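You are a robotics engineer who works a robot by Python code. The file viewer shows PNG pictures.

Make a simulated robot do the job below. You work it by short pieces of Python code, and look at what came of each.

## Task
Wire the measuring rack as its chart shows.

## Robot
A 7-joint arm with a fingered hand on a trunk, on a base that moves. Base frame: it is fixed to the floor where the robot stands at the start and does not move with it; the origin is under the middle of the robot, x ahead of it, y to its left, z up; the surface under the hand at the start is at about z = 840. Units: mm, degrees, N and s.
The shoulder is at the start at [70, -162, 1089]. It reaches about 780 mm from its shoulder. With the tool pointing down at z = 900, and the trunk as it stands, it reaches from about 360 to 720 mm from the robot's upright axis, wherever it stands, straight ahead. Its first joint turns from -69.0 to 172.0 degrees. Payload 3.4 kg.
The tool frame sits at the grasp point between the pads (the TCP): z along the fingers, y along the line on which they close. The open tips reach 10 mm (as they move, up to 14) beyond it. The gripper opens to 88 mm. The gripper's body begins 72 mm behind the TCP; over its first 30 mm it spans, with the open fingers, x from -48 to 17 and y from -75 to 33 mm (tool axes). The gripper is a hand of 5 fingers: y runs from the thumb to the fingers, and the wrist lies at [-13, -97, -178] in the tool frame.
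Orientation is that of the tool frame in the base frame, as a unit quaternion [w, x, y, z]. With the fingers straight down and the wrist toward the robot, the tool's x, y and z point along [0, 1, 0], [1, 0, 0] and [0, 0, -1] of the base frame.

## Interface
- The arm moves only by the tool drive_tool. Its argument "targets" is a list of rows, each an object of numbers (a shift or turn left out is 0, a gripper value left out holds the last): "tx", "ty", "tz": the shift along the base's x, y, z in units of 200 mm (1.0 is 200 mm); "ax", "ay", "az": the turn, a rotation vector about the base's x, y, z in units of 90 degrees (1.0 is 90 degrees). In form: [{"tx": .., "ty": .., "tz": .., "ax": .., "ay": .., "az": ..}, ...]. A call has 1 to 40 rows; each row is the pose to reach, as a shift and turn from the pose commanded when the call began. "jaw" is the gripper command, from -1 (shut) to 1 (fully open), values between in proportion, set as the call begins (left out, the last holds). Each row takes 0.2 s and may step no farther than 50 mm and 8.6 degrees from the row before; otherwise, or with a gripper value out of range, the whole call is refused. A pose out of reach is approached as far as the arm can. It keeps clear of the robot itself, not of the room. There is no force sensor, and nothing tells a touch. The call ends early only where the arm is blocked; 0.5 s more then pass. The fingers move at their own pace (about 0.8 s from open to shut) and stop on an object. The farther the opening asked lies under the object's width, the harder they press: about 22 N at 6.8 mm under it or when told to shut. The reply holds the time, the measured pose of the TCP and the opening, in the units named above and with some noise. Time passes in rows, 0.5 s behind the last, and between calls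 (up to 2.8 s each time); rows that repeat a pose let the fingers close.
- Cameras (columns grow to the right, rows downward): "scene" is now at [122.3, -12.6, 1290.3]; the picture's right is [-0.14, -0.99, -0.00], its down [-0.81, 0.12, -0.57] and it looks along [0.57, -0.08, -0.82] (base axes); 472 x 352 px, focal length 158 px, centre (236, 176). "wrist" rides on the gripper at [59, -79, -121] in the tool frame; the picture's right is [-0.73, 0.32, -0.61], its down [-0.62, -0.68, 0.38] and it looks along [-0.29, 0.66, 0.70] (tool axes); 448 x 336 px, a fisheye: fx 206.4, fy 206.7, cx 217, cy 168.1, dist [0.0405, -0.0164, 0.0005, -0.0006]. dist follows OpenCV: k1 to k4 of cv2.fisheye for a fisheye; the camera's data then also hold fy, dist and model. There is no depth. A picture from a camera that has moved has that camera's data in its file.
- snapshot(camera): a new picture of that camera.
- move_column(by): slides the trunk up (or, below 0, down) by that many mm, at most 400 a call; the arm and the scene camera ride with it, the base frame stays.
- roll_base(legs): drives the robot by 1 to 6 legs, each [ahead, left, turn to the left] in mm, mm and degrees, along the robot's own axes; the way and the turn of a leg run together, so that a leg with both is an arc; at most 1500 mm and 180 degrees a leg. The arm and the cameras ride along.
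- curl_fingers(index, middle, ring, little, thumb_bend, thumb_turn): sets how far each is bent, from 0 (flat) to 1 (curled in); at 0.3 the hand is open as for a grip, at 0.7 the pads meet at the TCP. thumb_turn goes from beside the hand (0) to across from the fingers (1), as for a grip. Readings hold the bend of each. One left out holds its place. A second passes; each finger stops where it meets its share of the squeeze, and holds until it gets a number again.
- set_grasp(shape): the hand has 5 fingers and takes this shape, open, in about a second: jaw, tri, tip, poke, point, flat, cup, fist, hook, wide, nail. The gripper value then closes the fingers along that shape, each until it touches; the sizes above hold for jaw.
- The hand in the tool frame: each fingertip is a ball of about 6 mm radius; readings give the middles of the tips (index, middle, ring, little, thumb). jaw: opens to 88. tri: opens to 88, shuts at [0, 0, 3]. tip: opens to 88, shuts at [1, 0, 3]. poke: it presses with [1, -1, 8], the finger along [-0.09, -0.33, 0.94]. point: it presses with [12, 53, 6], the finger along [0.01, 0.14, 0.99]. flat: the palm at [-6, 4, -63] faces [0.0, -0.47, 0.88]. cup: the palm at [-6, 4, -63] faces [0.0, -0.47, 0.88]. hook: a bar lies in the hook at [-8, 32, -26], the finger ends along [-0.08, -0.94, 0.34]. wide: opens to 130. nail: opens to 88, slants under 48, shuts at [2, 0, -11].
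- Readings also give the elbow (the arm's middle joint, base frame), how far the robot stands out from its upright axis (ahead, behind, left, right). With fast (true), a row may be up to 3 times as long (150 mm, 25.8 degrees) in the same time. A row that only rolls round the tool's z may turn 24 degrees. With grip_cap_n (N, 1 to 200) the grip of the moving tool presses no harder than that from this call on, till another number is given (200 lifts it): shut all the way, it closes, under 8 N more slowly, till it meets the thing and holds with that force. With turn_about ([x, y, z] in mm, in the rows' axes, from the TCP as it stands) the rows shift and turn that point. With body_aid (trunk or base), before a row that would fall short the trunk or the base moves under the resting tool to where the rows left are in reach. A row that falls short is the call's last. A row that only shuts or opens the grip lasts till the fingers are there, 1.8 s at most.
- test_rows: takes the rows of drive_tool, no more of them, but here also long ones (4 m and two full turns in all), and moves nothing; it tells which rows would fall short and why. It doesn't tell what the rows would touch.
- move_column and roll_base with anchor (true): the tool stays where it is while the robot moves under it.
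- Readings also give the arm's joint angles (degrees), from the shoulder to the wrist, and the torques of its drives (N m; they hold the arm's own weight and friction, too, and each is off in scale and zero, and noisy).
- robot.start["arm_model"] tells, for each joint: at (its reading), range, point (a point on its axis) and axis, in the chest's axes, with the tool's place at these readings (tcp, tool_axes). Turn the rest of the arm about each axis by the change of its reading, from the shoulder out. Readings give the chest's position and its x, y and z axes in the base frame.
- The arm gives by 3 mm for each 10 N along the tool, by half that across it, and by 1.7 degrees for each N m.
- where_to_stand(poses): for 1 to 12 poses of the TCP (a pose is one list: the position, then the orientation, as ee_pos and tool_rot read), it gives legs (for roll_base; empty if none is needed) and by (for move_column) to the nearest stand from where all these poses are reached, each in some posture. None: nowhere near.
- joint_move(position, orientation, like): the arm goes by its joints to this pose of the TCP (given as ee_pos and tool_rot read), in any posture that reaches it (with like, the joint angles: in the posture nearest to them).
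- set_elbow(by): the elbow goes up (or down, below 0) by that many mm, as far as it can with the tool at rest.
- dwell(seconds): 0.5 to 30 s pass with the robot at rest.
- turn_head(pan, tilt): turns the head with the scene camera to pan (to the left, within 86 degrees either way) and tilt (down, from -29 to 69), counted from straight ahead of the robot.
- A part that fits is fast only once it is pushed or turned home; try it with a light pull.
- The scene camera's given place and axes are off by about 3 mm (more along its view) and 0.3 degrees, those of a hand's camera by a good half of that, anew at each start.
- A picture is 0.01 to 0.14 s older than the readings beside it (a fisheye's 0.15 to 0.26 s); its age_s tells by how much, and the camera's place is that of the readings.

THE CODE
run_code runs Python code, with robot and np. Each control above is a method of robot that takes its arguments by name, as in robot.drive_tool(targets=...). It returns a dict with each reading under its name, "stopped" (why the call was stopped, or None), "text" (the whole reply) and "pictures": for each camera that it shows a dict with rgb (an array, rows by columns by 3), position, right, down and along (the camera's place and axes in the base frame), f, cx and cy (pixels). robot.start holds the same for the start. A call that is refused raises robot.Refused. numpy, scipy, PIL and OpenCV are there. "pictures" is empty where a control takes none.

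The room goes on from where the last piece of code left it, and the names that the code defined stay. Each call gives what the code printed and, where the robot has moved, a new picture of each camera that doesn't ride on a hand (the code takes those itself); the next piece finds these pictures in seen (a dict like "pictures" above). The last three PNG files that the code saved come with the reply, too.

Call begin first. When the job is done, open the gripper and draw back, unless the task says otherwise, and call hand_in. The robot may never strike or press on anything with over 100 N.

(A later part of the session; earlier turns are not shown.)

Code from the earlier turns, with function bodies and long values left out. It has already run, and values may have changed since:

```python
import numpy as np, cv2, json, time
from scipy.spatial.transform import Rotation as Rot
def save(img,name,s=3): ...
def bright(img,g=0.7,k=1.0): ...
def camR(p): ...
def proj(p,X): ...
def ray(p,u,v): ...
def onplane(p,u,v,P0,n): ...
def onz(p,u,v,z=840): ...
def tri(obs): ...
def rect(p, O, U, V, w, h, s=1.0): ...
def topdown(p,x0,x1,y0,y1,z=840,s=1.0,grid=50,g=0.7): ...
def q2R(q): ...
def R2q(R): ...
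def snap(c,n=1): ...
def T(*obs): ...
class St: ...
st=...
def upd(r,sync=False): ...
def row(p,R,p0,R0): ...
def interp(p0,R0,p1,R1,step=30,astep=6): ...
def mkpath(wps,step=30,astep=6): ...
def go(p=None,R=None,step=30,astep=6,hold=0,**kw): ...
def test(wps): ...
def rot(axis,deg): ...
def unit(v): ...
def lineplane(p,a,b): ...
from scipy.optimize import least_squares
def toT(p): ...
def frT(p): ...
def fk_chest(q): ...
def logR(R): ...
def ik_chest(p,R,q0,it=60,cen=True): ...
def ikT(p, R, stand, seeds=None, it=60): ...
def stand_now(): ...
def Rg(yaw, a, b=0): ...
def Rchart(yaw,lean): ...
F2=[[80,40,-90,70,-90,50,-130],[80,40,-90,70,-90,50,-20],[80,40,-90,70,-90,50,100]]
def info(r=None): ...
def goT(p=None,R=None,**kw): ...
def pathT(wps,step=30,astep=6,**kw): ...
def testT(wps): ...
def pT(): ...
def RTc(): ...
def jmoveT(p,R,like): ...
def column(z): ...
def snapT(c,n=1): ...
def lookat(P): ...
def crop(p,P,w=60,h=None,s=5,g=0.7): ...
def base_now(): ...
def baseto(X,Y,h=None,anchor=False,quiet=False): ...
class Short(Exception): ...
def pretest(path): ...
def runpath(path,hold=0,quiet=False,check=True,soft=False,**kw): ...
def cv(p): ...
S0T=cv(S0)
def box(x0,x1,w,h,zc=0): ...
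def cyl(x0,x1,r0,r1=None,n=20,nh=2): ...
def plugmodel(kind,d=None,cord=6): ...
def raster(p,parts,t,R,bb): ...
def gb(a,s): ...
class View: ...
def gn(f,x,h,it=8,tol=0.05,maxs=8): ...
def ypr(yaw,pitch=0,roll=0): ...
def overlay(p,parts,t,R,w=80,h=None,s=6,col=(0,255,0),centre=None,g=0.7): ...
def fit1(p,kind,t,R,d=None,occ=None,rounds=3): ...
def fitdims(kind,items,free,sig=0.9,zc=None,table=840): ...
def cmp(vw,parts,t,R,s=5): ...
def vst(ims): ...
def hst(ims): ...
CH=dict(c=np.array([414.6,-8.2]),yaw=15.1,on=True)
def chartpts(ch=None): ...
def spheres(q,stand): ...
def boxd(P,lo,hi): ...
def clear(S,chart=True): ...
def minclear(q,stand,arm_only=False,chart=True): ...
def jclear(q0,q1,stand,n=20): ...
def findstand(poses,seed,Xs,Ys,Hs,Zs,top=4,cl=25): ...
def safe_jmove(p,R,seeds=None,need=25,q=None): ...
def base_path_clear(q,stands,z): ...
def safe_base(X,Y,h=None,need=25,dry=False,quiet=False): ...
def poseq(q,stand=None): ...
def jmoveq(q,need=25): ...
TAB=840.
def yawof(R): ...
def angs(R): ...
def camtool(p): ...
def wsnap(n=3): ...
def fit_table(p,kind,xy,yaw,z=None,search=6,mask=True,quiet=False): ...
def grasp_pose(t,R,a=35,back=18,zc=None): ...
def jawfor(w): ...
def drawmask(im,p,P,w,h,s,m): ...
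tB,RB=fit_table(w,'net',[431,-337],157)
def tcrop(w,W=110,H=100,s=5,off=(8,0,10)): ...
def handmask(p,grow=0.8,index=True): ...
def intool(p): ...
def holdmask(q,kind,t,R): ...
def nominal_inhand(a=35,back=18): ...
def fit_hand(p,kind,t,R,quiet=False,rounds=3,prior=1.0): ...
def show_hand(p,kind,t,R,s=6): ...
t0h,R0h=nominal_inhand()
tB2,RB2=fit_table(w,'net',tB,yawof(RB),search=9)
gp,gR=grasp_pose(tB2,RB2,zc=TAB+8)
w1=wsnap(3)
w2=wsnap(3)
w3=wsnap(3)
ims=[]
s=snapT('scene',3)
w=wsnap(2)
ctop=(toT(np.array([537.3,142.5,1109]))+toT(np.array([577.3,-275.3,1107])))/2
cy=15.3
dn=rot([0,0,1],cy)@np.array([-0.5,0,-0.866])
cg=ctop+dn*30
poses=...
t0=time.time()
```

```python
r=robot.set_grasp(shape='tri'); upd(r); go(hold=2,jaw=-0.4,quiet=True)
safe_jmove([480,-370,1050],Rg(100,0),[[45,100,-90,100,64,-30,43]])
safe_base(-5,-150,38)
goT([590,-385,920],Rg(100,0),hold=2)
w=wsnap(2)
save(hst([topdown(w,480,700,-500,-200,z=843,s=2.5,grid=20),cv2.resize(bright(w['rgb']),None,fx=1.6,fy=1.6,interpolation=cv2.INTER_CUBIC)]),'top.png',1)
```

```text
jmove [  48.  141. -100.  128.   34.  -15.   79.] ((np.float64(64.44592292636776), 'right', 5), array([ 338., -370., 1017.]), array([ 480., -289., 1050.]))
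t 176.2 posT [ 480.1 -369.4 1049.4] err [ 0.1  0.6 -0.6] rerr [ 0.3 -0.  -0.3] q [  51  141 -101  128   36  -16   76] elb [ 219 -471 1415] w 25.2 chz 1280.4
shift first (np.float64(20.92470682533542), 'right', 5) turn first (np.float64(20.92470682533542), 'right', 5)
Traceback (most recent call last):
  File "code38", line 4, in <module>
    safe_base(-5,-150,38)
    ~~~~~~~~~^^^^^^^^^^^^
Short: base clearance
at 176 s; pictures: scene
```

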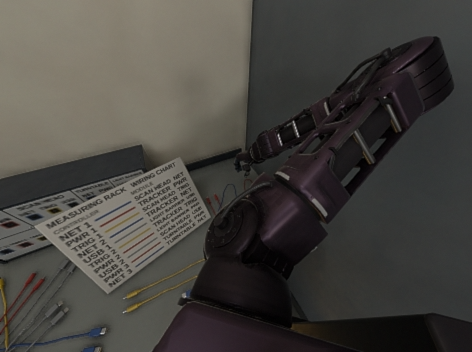

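```python
safe_base(-5,-110,47)
goT([590,-385,920],Rg(100,0),hold=2)
w=wsnap(2)
save(hst([topdown(w,480,700,-500,-200,z=843,s=2.5,grid=20),cv2.resize(bright(w['rgb']),None,fx=1.6,fy=1.6,interpolation=cv2.INTER_CUBIC)]),'top.png',1)
```

```text
base [  -4.  -109.9   46.8]
t 178.1 posT [ 470.6 -360.5 1049.5] err [0. 0. 0.] rerr [0. 0. 0.] q [  51  141 -101  128   36  -16   76] elb [ 204 -445 1413] w 25.2 chz 1279.5
t 179.9 posT [ 590.3 -384.7  921.3] err [0.3 0.3 1.3] rerr [-0.3  0.   0.1] q [  65  110 -119   89   33   -4   77] elb [ 329 -432 1301] w 25.2 chz 1279.5
at 180 s; pictures: scene, top.png
```

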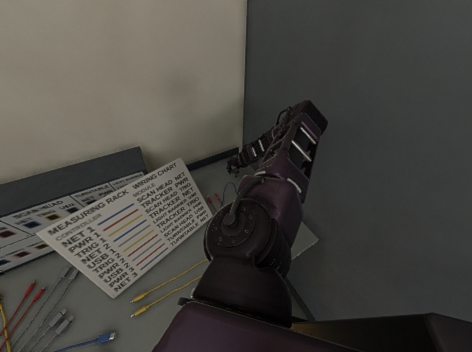

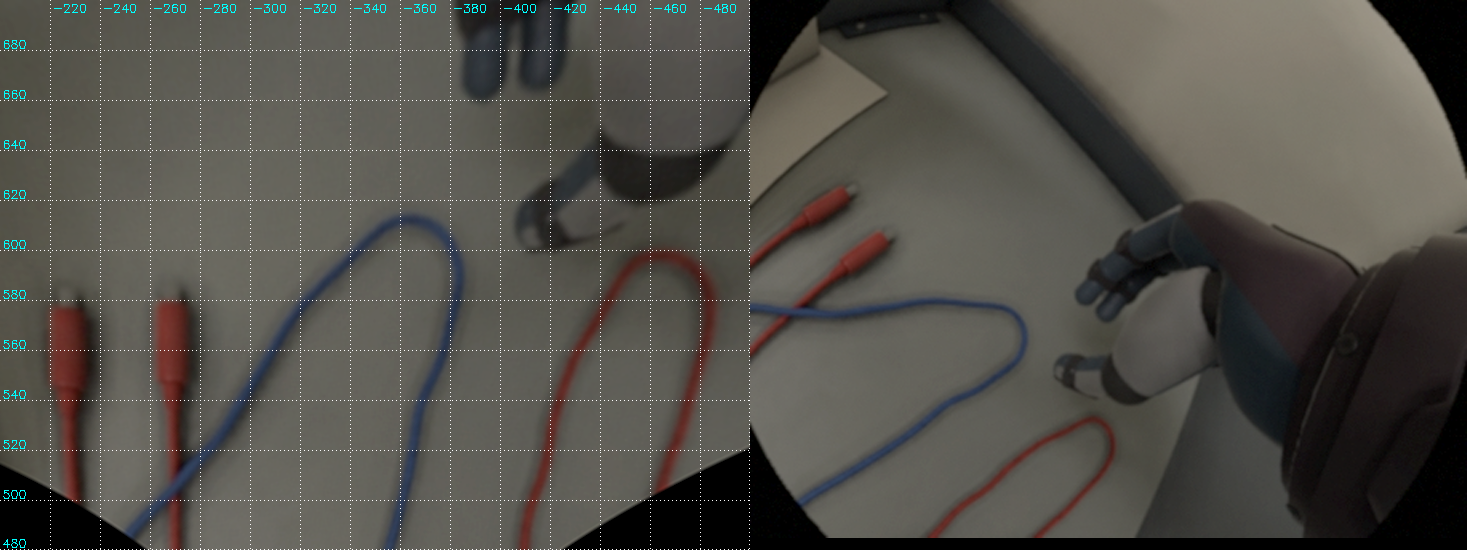

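```python
goT([611,-364,875],Rg(100,0),quiet=True); goT([611,-364,850.7],step=6,hold=1)
goT([576,-360,850.7],step=8,hold=1); goT([581,-360,852],quiet=True); goT([585,-385,920],step=15,hold=2)
w=wsnap(2)
save(topdown(w,480,700,-500,-200,z=843,s=2,grid=20),'top.png',1)
goT([480,-370,1050],Rg(100,0))
CH['on']=False
res=findstand([(cg+[0,0,80],Rchart(cy,15)),(cg,Rchart(cy,15)),([460,0,1170],Rchart(cy,15)),([500,20,1170],Rchart(0,15)),([670,20,1120],Rchart(0,15)),([751,20,1082],Rchart(0,15)),([751,20,1130],Rchart(0,15))],[[45,100,-98,94,90,-30,27]],(-5,),(100,150,200),(45,55,65),(1280,1340,1400),cl=10)
CH['on']=True
```

```text
Traceback (most recent call last):
  File "code40", line 2, in <module>
    goT([611,-364,875],Rg(100,0),quiet=True); goT([611,-364,850.7],step=6,hold=1)
                                              ~~~^^^^^^^^^^^^^^^^^^^^^^^^^^^^^^^^
Short: PRETEST would fall short: row 5 (row 5: joint 3, 7 at its end (1 is at the shoulder); short by 6.0 mm and 0.0 degrees; another posture of the arm reaches the last pose; with body_aid the robot looks for a place from which the rows are in reach)
at 181 s; pictures: scene
```

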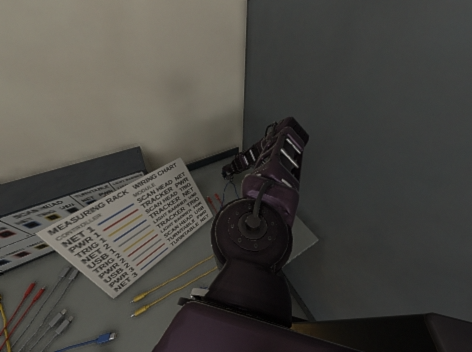

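```python
info()
r=robot.move_column(by=-110,anchor=True); upd(r); info()
print(testT([([611,-364,850.7],None),([576,-360,850.7],None)]))
```

```text
t 180.8 posT [ 610.7 -363.3  874.8] err [-0.3  0.7 -0.2] rerr [-0.3  0.   0.1] q [  91  103 -144   80   28   -6   80] elb [ 351 -413 1255] w 25.2 chz 1279.5
t 183.2 posT [ 610.8 -363.   875.8] err [-0.2  1.   0.8] rerr [-0.3  0.   0.1] q [  74  105 -126   85   38   -7   72] elb [ 347 -420 1254] w 25.2 chz 1254.4
every row is in reach
at 183 s; pictures: scene
```

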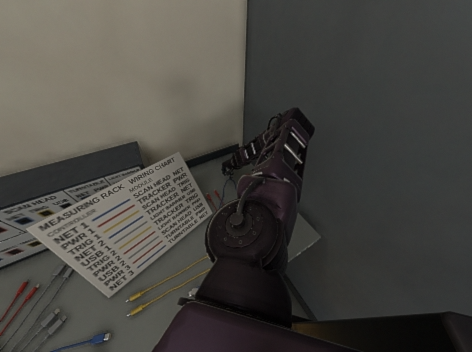

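```python
print(r['text'].split('\n')[-3:],r['stopped'])
goT([611,-364,850.7],step=12,hold=1)
goT([576,-360,850.7],step=12,hold=1); goT([581,-360,852],quiet=True); goT([585,-385,920],step=15,hold=2)
w=wsnap(2)
save(topdown(w,480,700,-500,-200,z=843,s=2,grid=20),'top.png',1)
goT([480,-370,1050],Rg(100,0))
CH['on']=False
res=findstand([(cg+[0,0,80],Rchart(cy,15)),(cg,Rchart(cy,15)),([460,0,1170],Rchart(cy,15)),([500,20,1170],Rchart(0,15)),([670,20,1120],Rchart(0,15)),([751,20,1082],Rchart(0,15)),([751,20,1130],Rchart(0,15))],[[45,100,-98,94,90,-30,27]],(-5,),(100,150,200),(45,55,65),(1280,1340,1400),cl=10)
CH['on']=True
```

```text
['chest position: [-19.8, -111.9, 1254.4]', 'chest axes: [[0.7968, 0.6042, 0.0006], [-0.6042, 0.7968, 0.0029], [0.0013, -0.0026, 1.0]]', 'head pan, tilt: [-77.3, 46.3]'] None
t 184.3 posT [ 611.  -363.4  850.7] err [-0.   0.6  0. ] rerr [-0.3  0.   0.1] q [  90  103 -142   81   33   -6   76] elb [ 352 -417 1230] w 25.2 chz 1254.4
t 185.3 posT [ 575.3 -360.8  852.9] err [-0.7 -0.8  2.2] rerr [-0.3 -0.1 -0.1] q [  93  111 -141   90   28  -12   74] elb [ 315 -442 1227] w 25.3 chz 1254.0
t 187.5 posT [ 584.3 -385.1  920.4] err [-0.7 -0.1  0.4] rerr [-0.3  0.  -0.1] q [  58  113 -111   93   42   -5   69] elb [ 319 -437 1297] w 25.4 chz 1254.0
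t 189.2 posT [ 480.9 -370.5 1051.2] err [ 0.9 -0.5  1.2] rerr [-0.3 -0.1  0.1] q [ 40 143 -96 125  46  -6  68] elb [ 215 -424 1428] w 25.4 chz 1254.4
11.5 60 (-5, 150, 45, 1400) [ 44. 111. -68. 114.  78. -47.  45.] [ 36. 103. -74. 110.  65. -36.  55.] [ 37. 127. -75. 133.  70. -34.  56.] [ 36. 119. -66. 127.  69. -46.  74.] [ 31.  88. -47.  78.  78. -57.  40.] [ 53.  62. -41.  30.  65. -61.   8.] [ 57.  67. -46.  39.  68. -67.  13.]
8.9 60 (-5, 150, 55, 1400) [ 45. 124. -81. 114.  84. -35.  41.] [ 38. 114. -89. 110.  65. -23.  60.] [ 33. 138. -88. 131.  67. -18.  59.] [ 39. 131. -81. 127.  70. -35.  73.] [ 32. 103. -68.  79.  95. -40.  38.] [ 39.  77. -51.  34.  91. -54.   9.] [ 39.  83. -47.  42.  87. -59.  13.]
8.7 60 (-5, 200, 45, 1340) [ 48. 121. -66. 111.  94. -50.  27.] [ 42. 115. -76. 110.  84. -36.  35.] [ 55. 137. -76. 127.  94. -46.  27.] [ 48. 129. -68. 123.  87. -51.  51.] [ 38.  97. -51.  77.  88. -59.  30.] [ 59.  69. -43.  31.  69. -67.   3.] [ 69.  72. -53.  34.  71. -72.   5.]
7.9 60 (-5, 100, 45, 1400) [ 44. 104. -62. 117.  73. -56.  53.] [ 35.  97. -67. 112.  61. -46.  62.] [ 36. 120. -66. 136.  65. -44.  68.] [ 29. 113. -53. 129.  67. -55.  82.] [ 34.  81. -41.  80.  69. -65.  45.] [ 54.  59. -42.  35.  61. -63.  17.] [ 60.  64. -51.  43.  65. -68.  21.]
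at 189 s; pictures: scene, top.png
```

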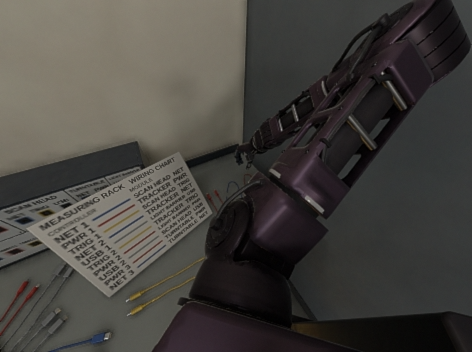

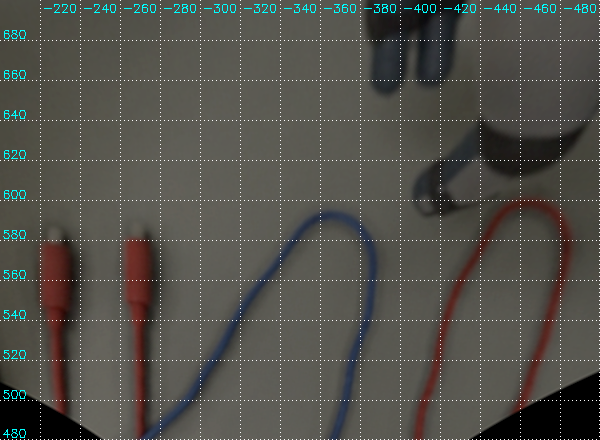

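```python
column(1400)
r=robot.set_grasp(shape='jaw'); upd(r); go(hold=2,jaw=jawfor(44),quiet=True)
safe_base(-70,140,45)
ax=Rchart(cy,15)[:,2]
safe_jmove(cg-ax*80,Rchart(cy,15),[[44,111,-68,114,78,-47,45]],need=20)
w=wsnap(3); lookat(cg); s=snapT('scene',3)
C=chartpts()
def dots(p,P,sc=2):
    im=cv2.resize(bright(p['rgb']),None,fx=sc,fy=sc,interpolation=cv2.INTER_CUBIC)
    for u,v in proj(p,P):
        if abs(u)<1e4 and abs(v)<1e4: cv2.circle(im,(int((u+.5)*sc),int((v+.5)*sc)),2,(0,255,0),-1)
    return im
top=np.array([ctop+rot([0,0,1],cy)@[0,y,0] for y in np.linspace(-210,210,15)])
save(hst([dots(w,top),dots(s,top)]),'wrist.png',1)
```

```text
t 191.5 posT [ 480.9 -370.4 1195.9] err [0. 0. 0.] rerr [0. 0. 0.] q [ 40 143 -96 125  45  -6  70] elb [ 213 -420 1573] w 25.4 chz 1400.6
base [-63.1 137.   44.6]
t 197.3 posT [ 406.3 -140.4 1198.1] err [0. 0. 0.] rerr [0. 0. 0.] q [ 40 143 -96 125  45  -6  70] elb [ 140 -183 1576] w 44.1 chz 1399.6
jmove [ 33.  97. -49.  94.  83. -55.  33.] ((np.float64(37.068747123000705), 'chart', 25), array([ 406., -139., 1159.]), array([ 568.,   32., 1199.]))
t 199.9 posT [ 565.5   30.6 1160.2] err [-0.5 -1.3  0.9] rerr [ 0.1 -0.3  0.2] q [ 34  98 -50  95  82 -55  34] elb [ 320 -140 1427] w 44.1 chz 1401.0
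at 201 s; pictures: scene, wrist.png
```

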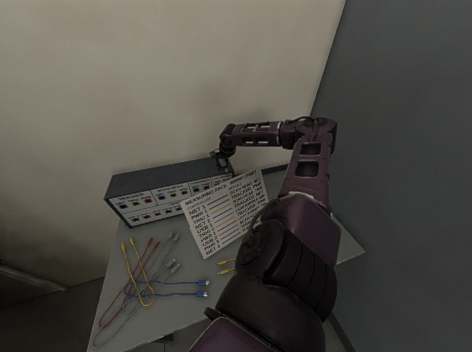

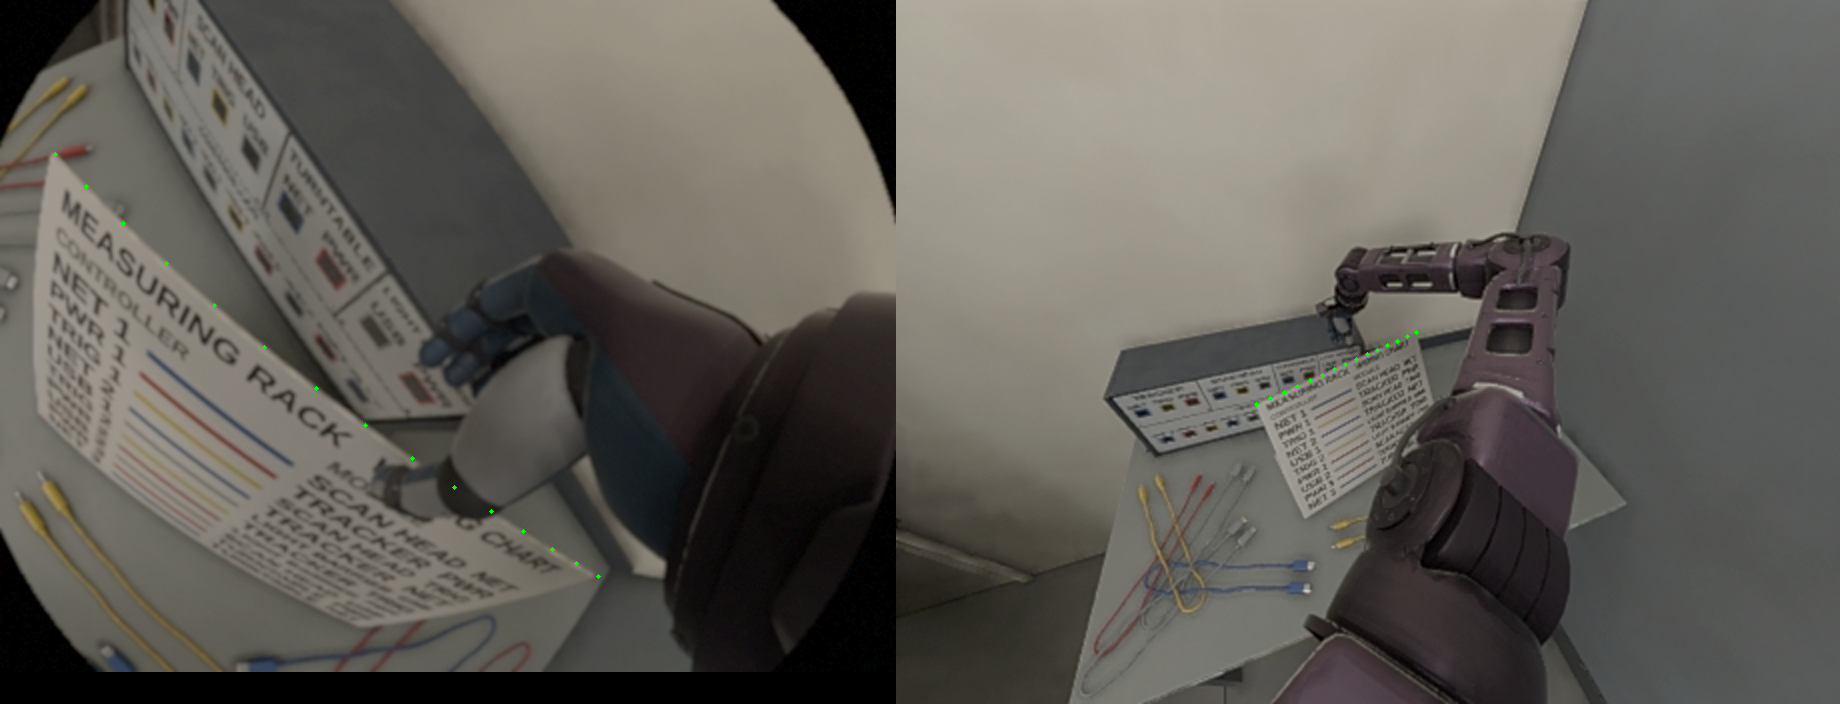

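```python
nrm=rot([0,0,1],cy)@np.array([0.866,0,-0.5])
G=cg+nrm*1.5
pathT([(G-dn*45,None),(G,None)],step=10,hold=2); tq0=np.array(st.last['joint torques'])
go(hold=4,jaw=-1,grip_cap_n=6); go(hold=3,jaw=-1,grip_cap_n=200); print(st.last['fingertips'],st.last['joint torques'])
w1=wsnap(2)
fwd=rot([0,0,1],cy)@np.array([-1.,0,0])
goT(G+fwd*14+[0,0,8],step=3,hold=2); print(st.last['fingertips'],st.last['joint torques'],tq0)
w2=wsnap(2)
save(hst([bright(w1['rgb']),bright(w2['rgb'])]),'wrist.png',1.7)
```

```text
t 203.3 posT [ 546.8   26.3 1080.8] err [-0.4 -0.5 -0.5] rerr [ 0.  -0.1  0.1] q [ 28  95 -58  95  75 -42  42] elb [ 324 -140 1411] w 44.1 chz 1401.0
t 206.1 posT [ 546.9   26.4 1080.8] err [-0.3 -0.4 -0.5] rerr [-0.1 -0.1  0.2] q [ 28  95 -58  95  75 -42  42] elb [ 324 -140 1411] w 0.1 chz 1401.0
t 207.0 posT [ 546.9   26.  1080.3] err [-0.3 -0.8 -1. ] rerr [-0.1 -0.   0.3] q [ 28  95 -58  95  75 -42  42] elb [ 324 -140 1411] w 0.1 chz 1401.0
[[4.0, 2.6, 3.6], [-9.1, 1.5, 3.1], [-24.3, 2.5, 1.6], [-35.7, 6.4, -10.3], [0.3, -7.7, 2.1]] [4.24, 9.78, 3.37, -0.2, -0.11, 0.34, 0.09]
t 208.7 posT [ 534.2   22.3 1089.5] err [ 0.5 -0.8  0.2] rerr [ 0.1 -0.   0.1] q [ 27  98 -59 100  74 -40  45] elb [ 319 -144 1424] w 0.1 chz 1401.0
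[[4.0, 2.6, 3.6], [-9.8, 2.5, 2.5], [-22.3, 2.1, 0.2], [-34.5, 4.3, -10.3], [0.3, -7.7, 2.1]] [4.39, 9.33, 3.6, -0.88, -0.16, 0.23, 0.06] [ 3.99  8.93  3.17 -0.42 -0.1   0.14  0.08]
at 209 s; pictures: scene, wrist.png
```

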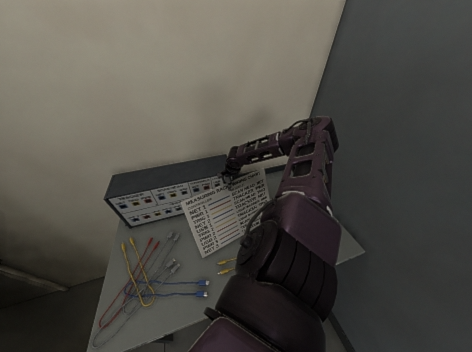

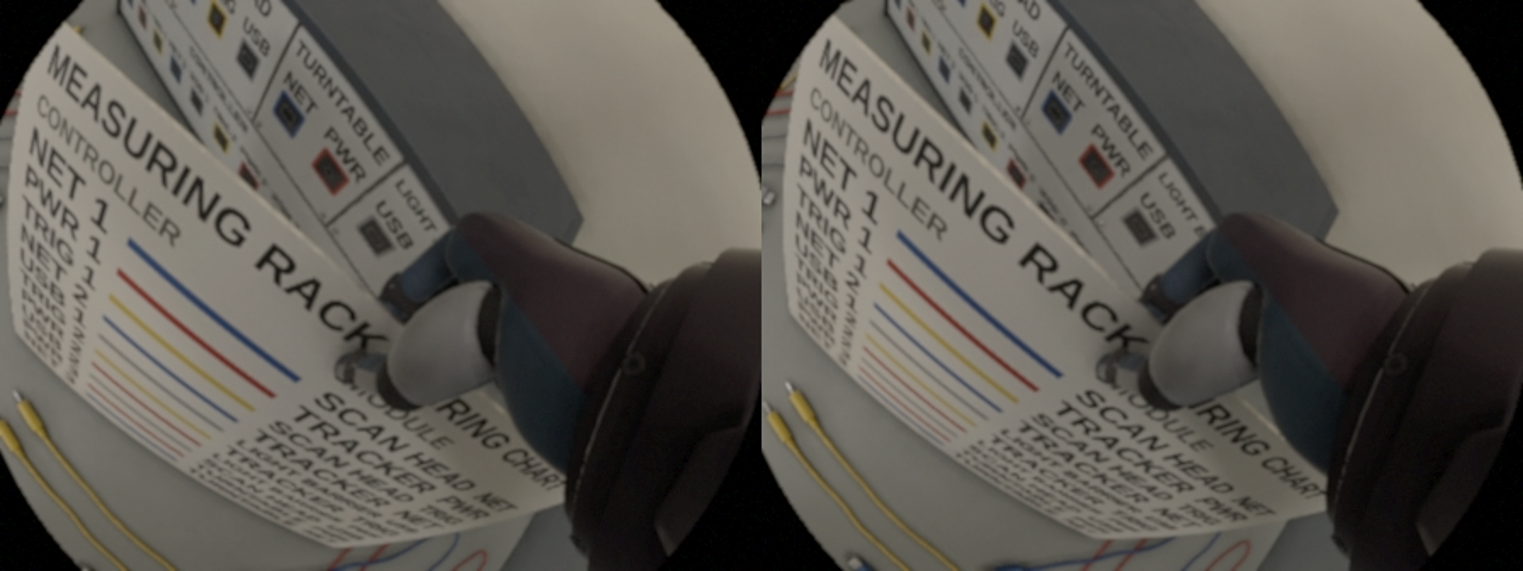

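```python
B0=np.array([414.6,-8.2,843.]); v=G-B0; rad=np.linalg.norm(v); a0=np.degrees(np.arctan2(v@-fwd,v[2])); print(rad,a0)
def arc(B,f,a): return B+rad*(f*np.sin(np.radians(a))+np.array([0,0,np.cos(np.radians(a))]))
pathT([(arc(B0,-fwd,a)+[0,0,1.5],None) for a in (24,21,18,15,13)],step=6,hold=2)
w1=wsnap(2); print(st.last['fingertips'])
goT(pT()+[0,0,25],step=4,hold=6); print(st.last['fingertips'],st.last['joint torques'])
w2=wsnap(2); lookat([400,100,900]); s=snapT('scene',2)
save(hst([bright(w1['rgb']),bright(w2['rgb'])]),'wrist.png',1.7); save(crop(s,[430,50,950],200,170,4),'scene.png',1)
```

```text
274.91849720774434 29.92237031956135
t 212.1 posT [ 474.6    8.  1112.1] err [ 0.3 -0.1 -0.3] rerr [-0.  -0.1 -0.1] q [ 27 110 -66 116  67 -35  58] elb [ 289 -161 1477] w 0.1 chz 1401.0
[[4.0, 2.6, 3.6], [-10.7, 1.2, 3.3], [-23.0, 0.5, 0.0], [-34.5, 4.3, -10.3], [0.3, -7.7, 2.1]]
t 214.8 posT [ 474.8    9.  1138.1] err [0.6 0.9 0.7] rerr [-0.  -0.1 -0.1] q [ 28 113 -63 117  73 -36  54] elb [ 280 -160 1493] w 0.1 chz 1401.0
[[6.0, 1.9, 3.1], [-10.0, 1.7, 2.6], [-23.0, 0.6, -0.7], [-34.5, 4.3, -10.3], [0.3, -7.7, 2.1]] [2.84, 8.77, 3.52, -0.91, -0.16, 0.26, 0.02]
at 216 s; pictures: scene, wrist.png, scene.png
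```

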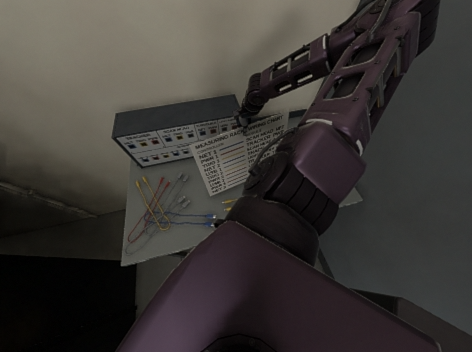

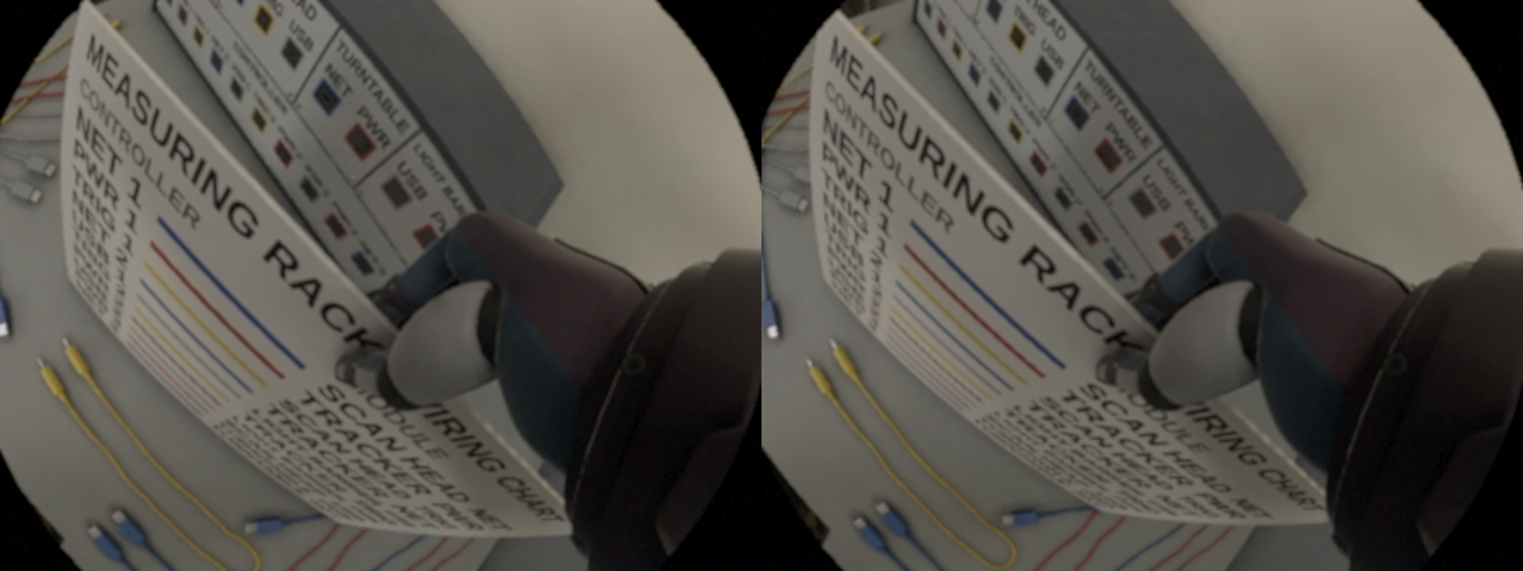

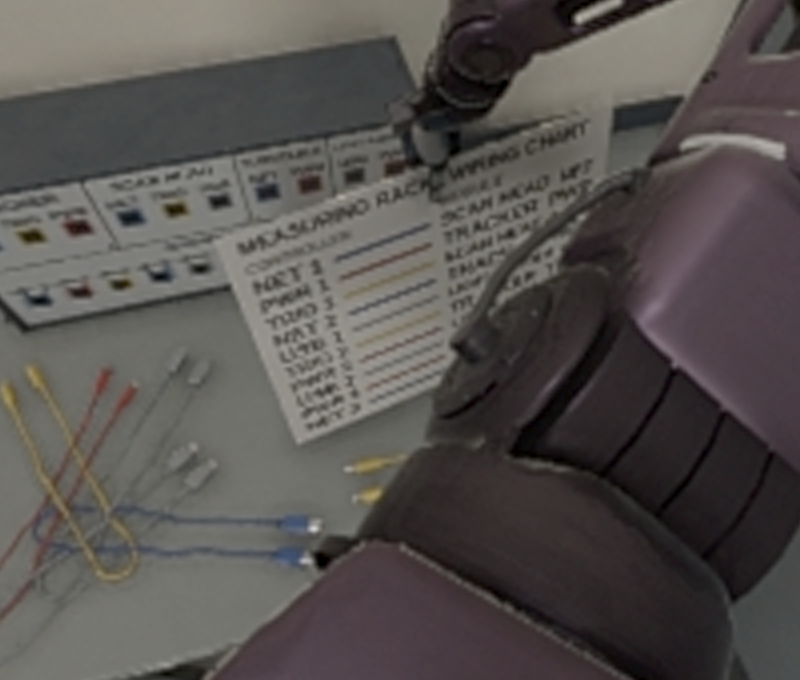

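```python
CW,CL=420.5,301.
def chartR(yaw,lean,roll=0): return rot([0,0,1],yaw)@rot([0,1,0],lean)@rot([1,0,0],roll)
# chart face frame: origin middle of top edge, y left, z up along the face, x normal (to the back)
R0c=chartR(cy,30); tex=rect(S0T,ctop+R0c@[0,CW/2,0],-R0c[:,1],-R0c[:,2],CW,CL,1.0)
def chartfit(p,t,R,show=True):
    occ=handmask(p,3) if p['cam']=='wrist' else None
    if occ is not None:
        cv2.fillPoly(occ.view(np.uint8),[np.array([[270,120],[448,120],[448,336],[330,336],[330,275],[290,225],[265,160]])],1)
    T0=tex.astype(np.float32).mean(2); I0=p['rgb'].astype(np.float32).mean(2)
    yy,xx=np.mgrid[4:int(CL)-4:2,4:int(CW)-4:2]; L=np.stack([0*xx,CW/2-xx-.5,-yy-.5],-1).astype(float)
    for sg in (7,4,2.5):
        Tn=(gb(T0,sg)/gb(T0,16)-1)[yy,xx]
        def samp(x):
            X=L@(Rot.from_rotvec(np.radians(x[3:])).as_matrix()@R).T+t+x[:3]; uv=proj(p,X).astype(np.float32)
            ok=(uv[...,0]>2)&(uv[...,0]<I0.shape[1]-3)&(uv[...,1]>2)&(uv[...,1]<I0.shape[0]-3)
            if occ is not None: ok&=cv2.remap(occ.astype(np.uint8),uv[...,0],uv[...,1],cv2.INTER_NEAREST)==0
            J=cv2.remap(I0,uv[...,0],uv[...,1],cv2.INTER_LINEAR); m=ok.astype(np.float32)
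            return (gb(J*m,sg/2)/(gb(m,sg/2)+1e-6))/(gb(J*m,8)/(gb(m,8)+1e-6)+1e-3)-1,ok
        ok0=cv2.erode(samp(np.zeros(6))[1].astype(np.uint8),np.ones((5,5),np.uint8))>0
        x,r,H=gn(lambda x:np.r_[(samp(x)[0]-Tn)[ok0],x[:3]*0.01],np.zeros(6),[.7,.7,.7,.3,.3,.3],it=12)
        t=t+x[:3]; R=Rot.from_rotvec(np.radians(x[3:])).as_matrix()@R
    e=Rot.from_matrix(R).as_euler('ZYX',degrees=True); print('chart top',t.round(1),'yaw,lean,roll',e.round(1),'bottom',(t+R@[0,0,-CL]).round(1),'rms',np.sqrt((r**2).mean()).round(3))
    return t,R
def chartdots(t,R): return np.array([t+R@[0,y,z] for y in np.linspace(-CW/2,CW/2,15) for z in (0,-CL)]+[t+R@[0,y,z] for y in (-CW/2,CW/2) for z in np.linspace(0,-CL,10)])
Rc=chartR(cy,13); tc,Rc=chartfit(w2,pT()+Rc@[-3,0,30],Rc)
hold_t=RTc().T@(tc-pT()); hold_R=RTc().T@Rc
goT([470,10,1170],Rchart(0,15),step=8,astep=1.5,hold=4)
w=wsnap(2); tc,Rc=chartfit(w,pT()+RTc()@hold_t,RTc()@hold_R)
save(dots(w,chartdots(tc,Rc),1.6),'wrist.png',1)
```

```text
chart top [ 484.5   -1.  1149.8] yaw,lean,roll [15.3 14.6  0.2] bottom [411.1 -20.  858.5] rms 0.177
t 219.3 posT [ 471.5    9.5 1170.3] err [ 1.5 -0.5  0.3] rerr [-0.2  0.3  0.1] q [ 29 116 -58 121  74 -46  70] elb [ 271 -164 1508] w 0.1 chz 1401.0
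chart top [ 477.7   -4.9 1181. ] yaw,lean,roll [ 0.1 15.7  3.1] bottom [396.4  11.4 891.6] rms 0.17
at 219 s; pictures: scene, wrist.png
```

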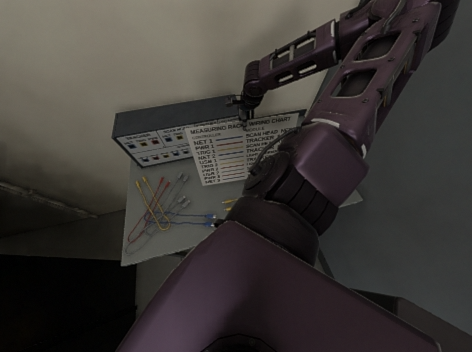

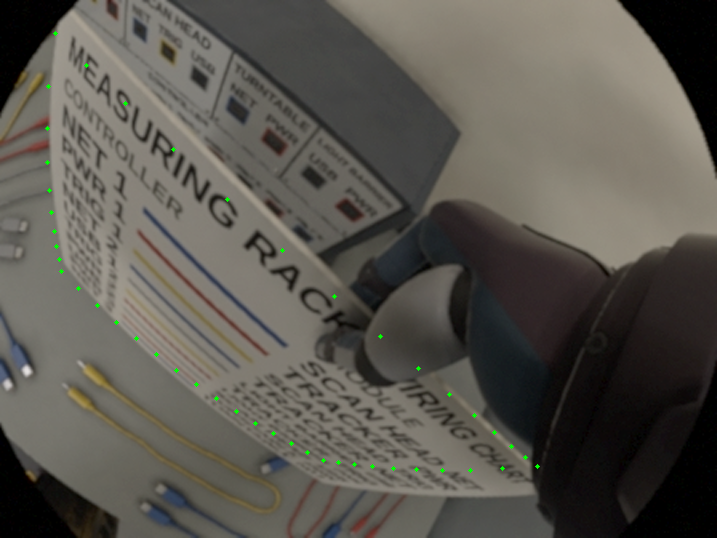

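```python
def chartpnp(p,obs,t,R,sc,pri=0.1):
    Lc=dict(TL=[0,CW/2,0],TR=[0,-CW/2,0],BL=[0,CW/2,-CL],BR=[0,-CW/2,-CL])
    def f(x):
        R1=Rot.from_rotvec(np.radians(x[3:])).as_matrix()@R
        return np.r_[np.concatenate([proj(p,t+x[:3]+R1@Lc[k])-((np.array(v)+.5)/sc-.5) for k,v in obs.items()]),x[:3]*pri*3,x[3:]*0.02]
    s=least_squares(f,np.zeros(6)); t=t+s.x[:3]; R=Rot.from_rotvec(np.radians(s.x[3:])).as_matrix()@R
    print('chart top',t.round(1),'yaw,lean,roll',Rot.from_matrix(R).as_euler('ZYX',degrees=True).round(1),'bottom',(t+R@[0,0,-CL]).round(1),'res',s.fun[:2*len(obs)].round(1))
    return t,R
Rc=chartR(0,13); tc,Rc=chartpnp(w,dict(TL=(72,10),BL=(67,262),BR=(320,483)),pT()+Rc@[-3,0,30],Rc,1.6)
hold_t=RTc().T@(tc-pT()); hold_R=RTc().T@Rc
save(dots(w,chartdots(tc,Rc),2),'wrist.png',1)
```

```text
chart top [ 473.6    8.7 1193.8] yaw,lean,roll [-6.7 16.4 -1. ] bottom [388.3  13.2 905.2] res [-0.3 -0.5  0.2  0.   0.3  0.3]
at 219 s; pictures: wrist.png
```

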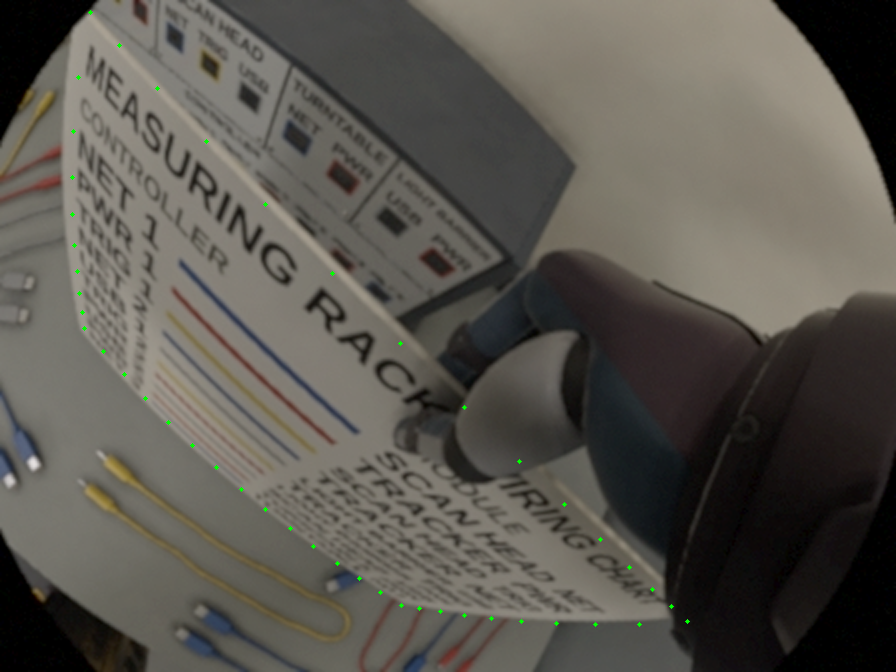

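```python
CH['on']=False
goT([470,10,1170],Rchart(5,15),step=8,astep=1.5,hold=1)
safe_base(-63,-165,None); 
safe_base(-5,-165,None)
w=wsnap(2); lookat([520,-290,950]); s=snapT('scene',2)
tc,Rc=pT()+RTc()@hold_t,RTc()@hold_R
save(hst([dots(w,chartdots(tc,Rc),2),dots(s,chartdots(tc,Rc),2)]),'wrist.png',1)
```

```text
t 220.4 posT [ 471.4    9.  1170.4] err [ 1.4 -1.   0.4] rerr [0.1 0.2 0.1] q [ 29 117 -59 121  75 -44  64] elb [ 268 -166 1512] w 0.1 chz 1401.0
base [ -65.6 -157.9   44.9]
t 222.9 posT [ 471.  -291.5 1169.6] err [0. 0. 0.] rerr [0. 0. 0.] q [ 29 117 -59 120  75 -44  64] elb [ 270 -464 1508] w 0.1 chz 1400.9
base [  -3.5 -168.4   45.2]
t 224.5 posT [ 531.2 -295.  1169.6] err [0. 0. 0.] rerr [0. 0. 0.] q [ 29 117 -59 121  75 -44  64] elb [ 330 -469 1511] w 0.1 chz 1401.2
at 226 s; pictures: scene, wrist.png
```

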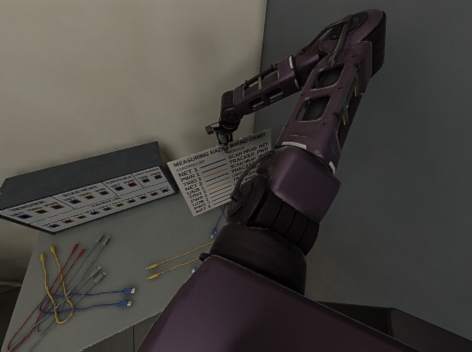

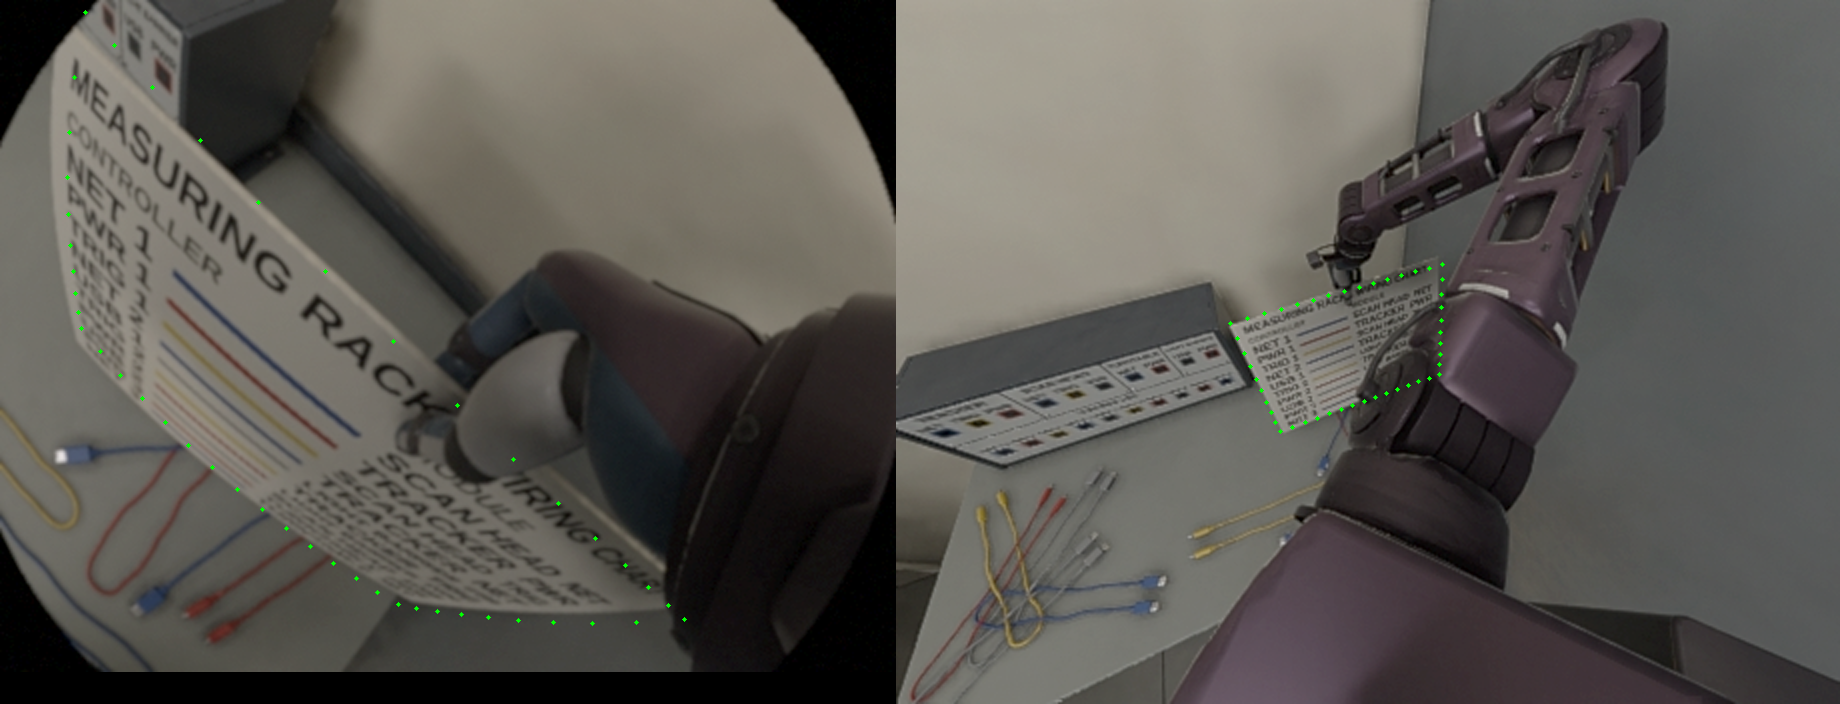

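```python
def chartpnp2(views,t,R,pri=0.1):
    Lc=dict(TL=[0,CW/2,0],TR=[0,-CW/2,0],BL=[0,CW/2,-CL],BR=[0,-CW/2,-CL])
    def f(x):
        R1=Rot.from_rotvec(np.radians(x[3:])).as_matrix()@R
        return np.r_[np.concatenate([proj(p,t+x[:3]+R1@Lc[k])-((np.array(v)+.5)/sc-.5) for p,sc,obs in views for k,v in obs.items()]),x[:3]*pri*3,x[3:]*0.02]
    s=least_squares(f,np.zeros(6)); t=t+s.x[:3]; R=Rot.from_rotvec(np.radians(s.x[3:])).as_matrix()@R
    print('chart top',t.round(1),'yaw,lean,roll',Rot.from_matrix(R).as_euler('ZYX',degrees=True).round(1),'bottom',(t+R@[0,0,-CL]).round(1),'res',s.fun[:-6].round(1))
    return t,R
tc,Rc=chartpnp2([(s,2,dict(TL=(335,324),TR=(545,257),BL=(385,434))),(w,2,dict(BL=(78,338),BR=(392,597)))],tc,Rc)
hold_t=RTc().T@(tc-pT()); hold_R=RTc().T@Rc
e=Rot.from_matrix(Rc).as_euler('ZYX',degrees=True)
Rn=rot([1,0,0],-e[2])@rot([0,0,1],-e[0])@RTc()
b=Rn@hold_t+Rn@hold_R@[0,0,-CL]
goT(np.array([590,-292,880])-b,Rn,step=10,astep=1.5,hold=4)
w=wsnap(2); lookat([620,-290,950]); s=snapT('scene',3)
tc,Rc=pT()+RTc()@hold_t,RTc()@hold_R
save(dots(w,chartdots(tc,Rc),2),'wrist.png',1); save(dots(s,chartdots(tc,Rc),4)[400:1000,600:1300],'scene.png',1)
```

```text
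chart top [ 536.8 -297.6 1189.3] yaw,lean,roll [ 0.5 17.5  0. ] bottom [ 446.4 -298.4  902.2] res [ 0.2  0.4 -0.5  3.6 -0.1  0.1 -1.5 -1.6  3.1  1.2]
t 230.2 posT [ 678.1 -289.3 1146.8] err [ 3.3 -0.  -0.6] rerr [-0.2 -0.2 -0. ] q [ 30  88 -39  80  78 -62  35] elb [ 403 -428 1387] w 0.1 chz 1400.3
at 231 s; pictures: scene, wrist.png, scene.png
```

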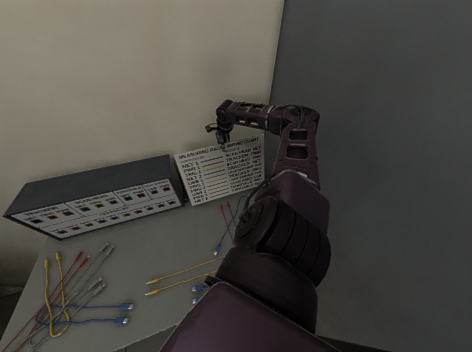

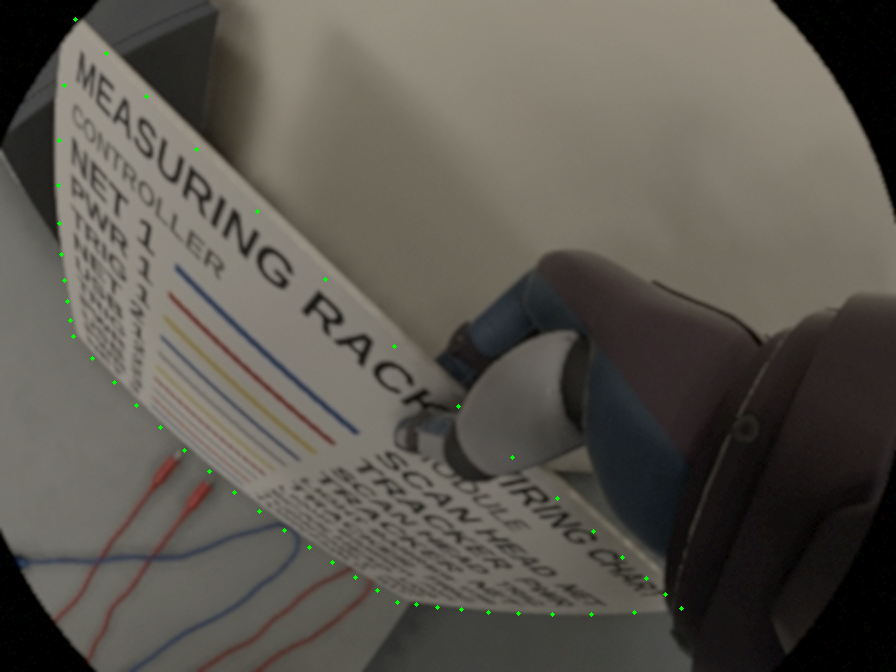

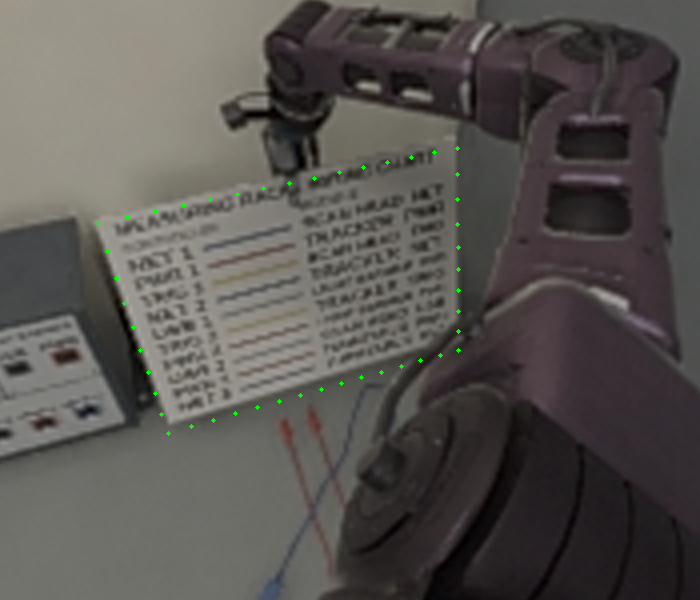

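```python
off=toT(st.mp-st.p); print(off)
B1=np.array([610.,-290,843]); f1=np.array([1.,0,0])
goT(arc(B1,f1,16)+[0,0,8],step=5,hold=3)
w1=wsnap(2)
pathT([(arc(B1,f1,a)+[0,0,1.0],None) for a in (16,18,20,22,24,26)],step=4,hold=2); print(st.last['fingertips'],st.last['joint torques'])
w2=wsnap(2); s=snapT('scene',3)
save(hst([bright(w1['rgb']),bright(w2['rgb'])]),'wrist.png',1.7); save(crop(s,[660,-290,950],170,150,4),'scene.png',1)
```

```text
[ 3.13 -0.07 -0.72]
t 233.3 posT [ 688.7 -291.6 1114.9] err [ 2.9 -1.6 -0.4] rerr [-0.2 -0.2 -0. ] q [ 29  84 -40  74  75 -60  32] elb [ 406 -422 1366] w 0.1 chz 1400.3
t 237.3 posT [ 733.1 -290.2 1090.7] err [ 2.6 -0.2 -0.4] rerr [-0.1  0.1  0.1] q [ 41  70 -38  51  69 -63  17] elb [ 431 -369 1324] w 0.1 chz 1400.3
[[5.0, 1.6, 2.9], [-11.8, 0.4, 3.6], [-23.7, 1.0, 0.4], [-34.5, 4.3, -10.3], [0.0, -8.7, 2.3]] [7.12, 9.04, 3.14, 1.23, -0.13, 0.42, 0.02]
at 237 s; pictures: scene, wrist.png, scene.png
```

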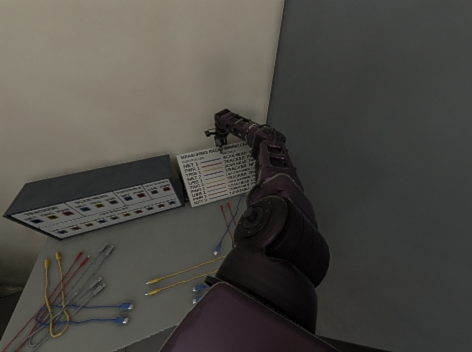

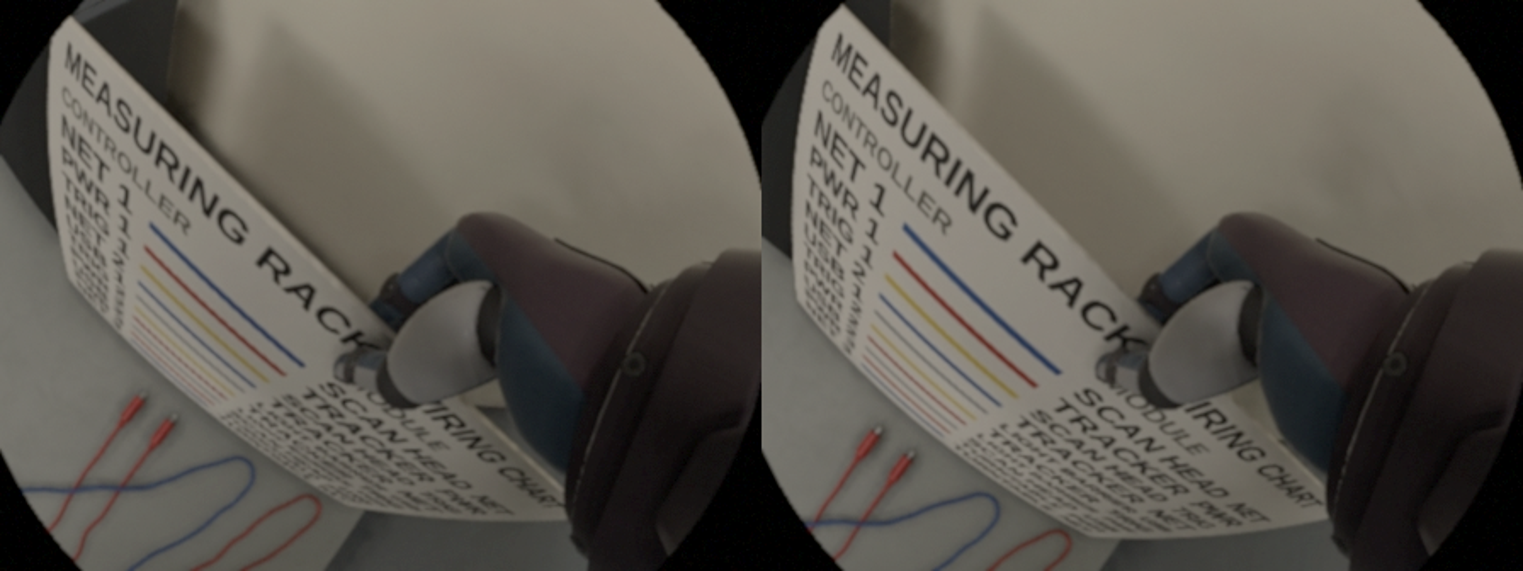

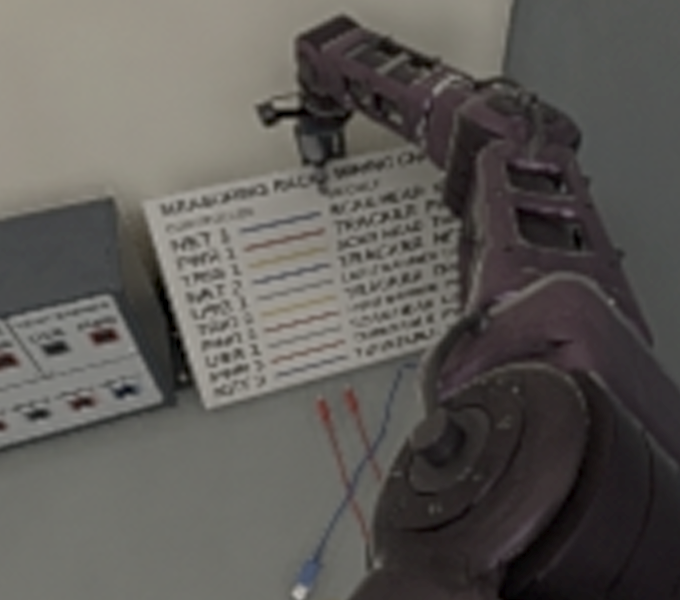

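```python
for u,v in [(798-761.6,298),(945-761.6,440),(1097-761.6,531)]: print(onz(w2,u/1.7-.2,v/1.7-.2,846))
u,v=proj(s,np.array([660,-290,950.])); print(onz(s,u-85+212/4,v-75+408/4,846))
save(topdown(w2,520,700,-540,-40,z=845,s=2.5,grid=20),'top.png',1)
```

```text
[614.48 -78.33 846.  ]
[ 615.73 -290.71  846.  ]
[ 621.47 -501.78  846.  ]
[616.68 -87.54 846.  ]
at 237 s; pictures: top.png
```

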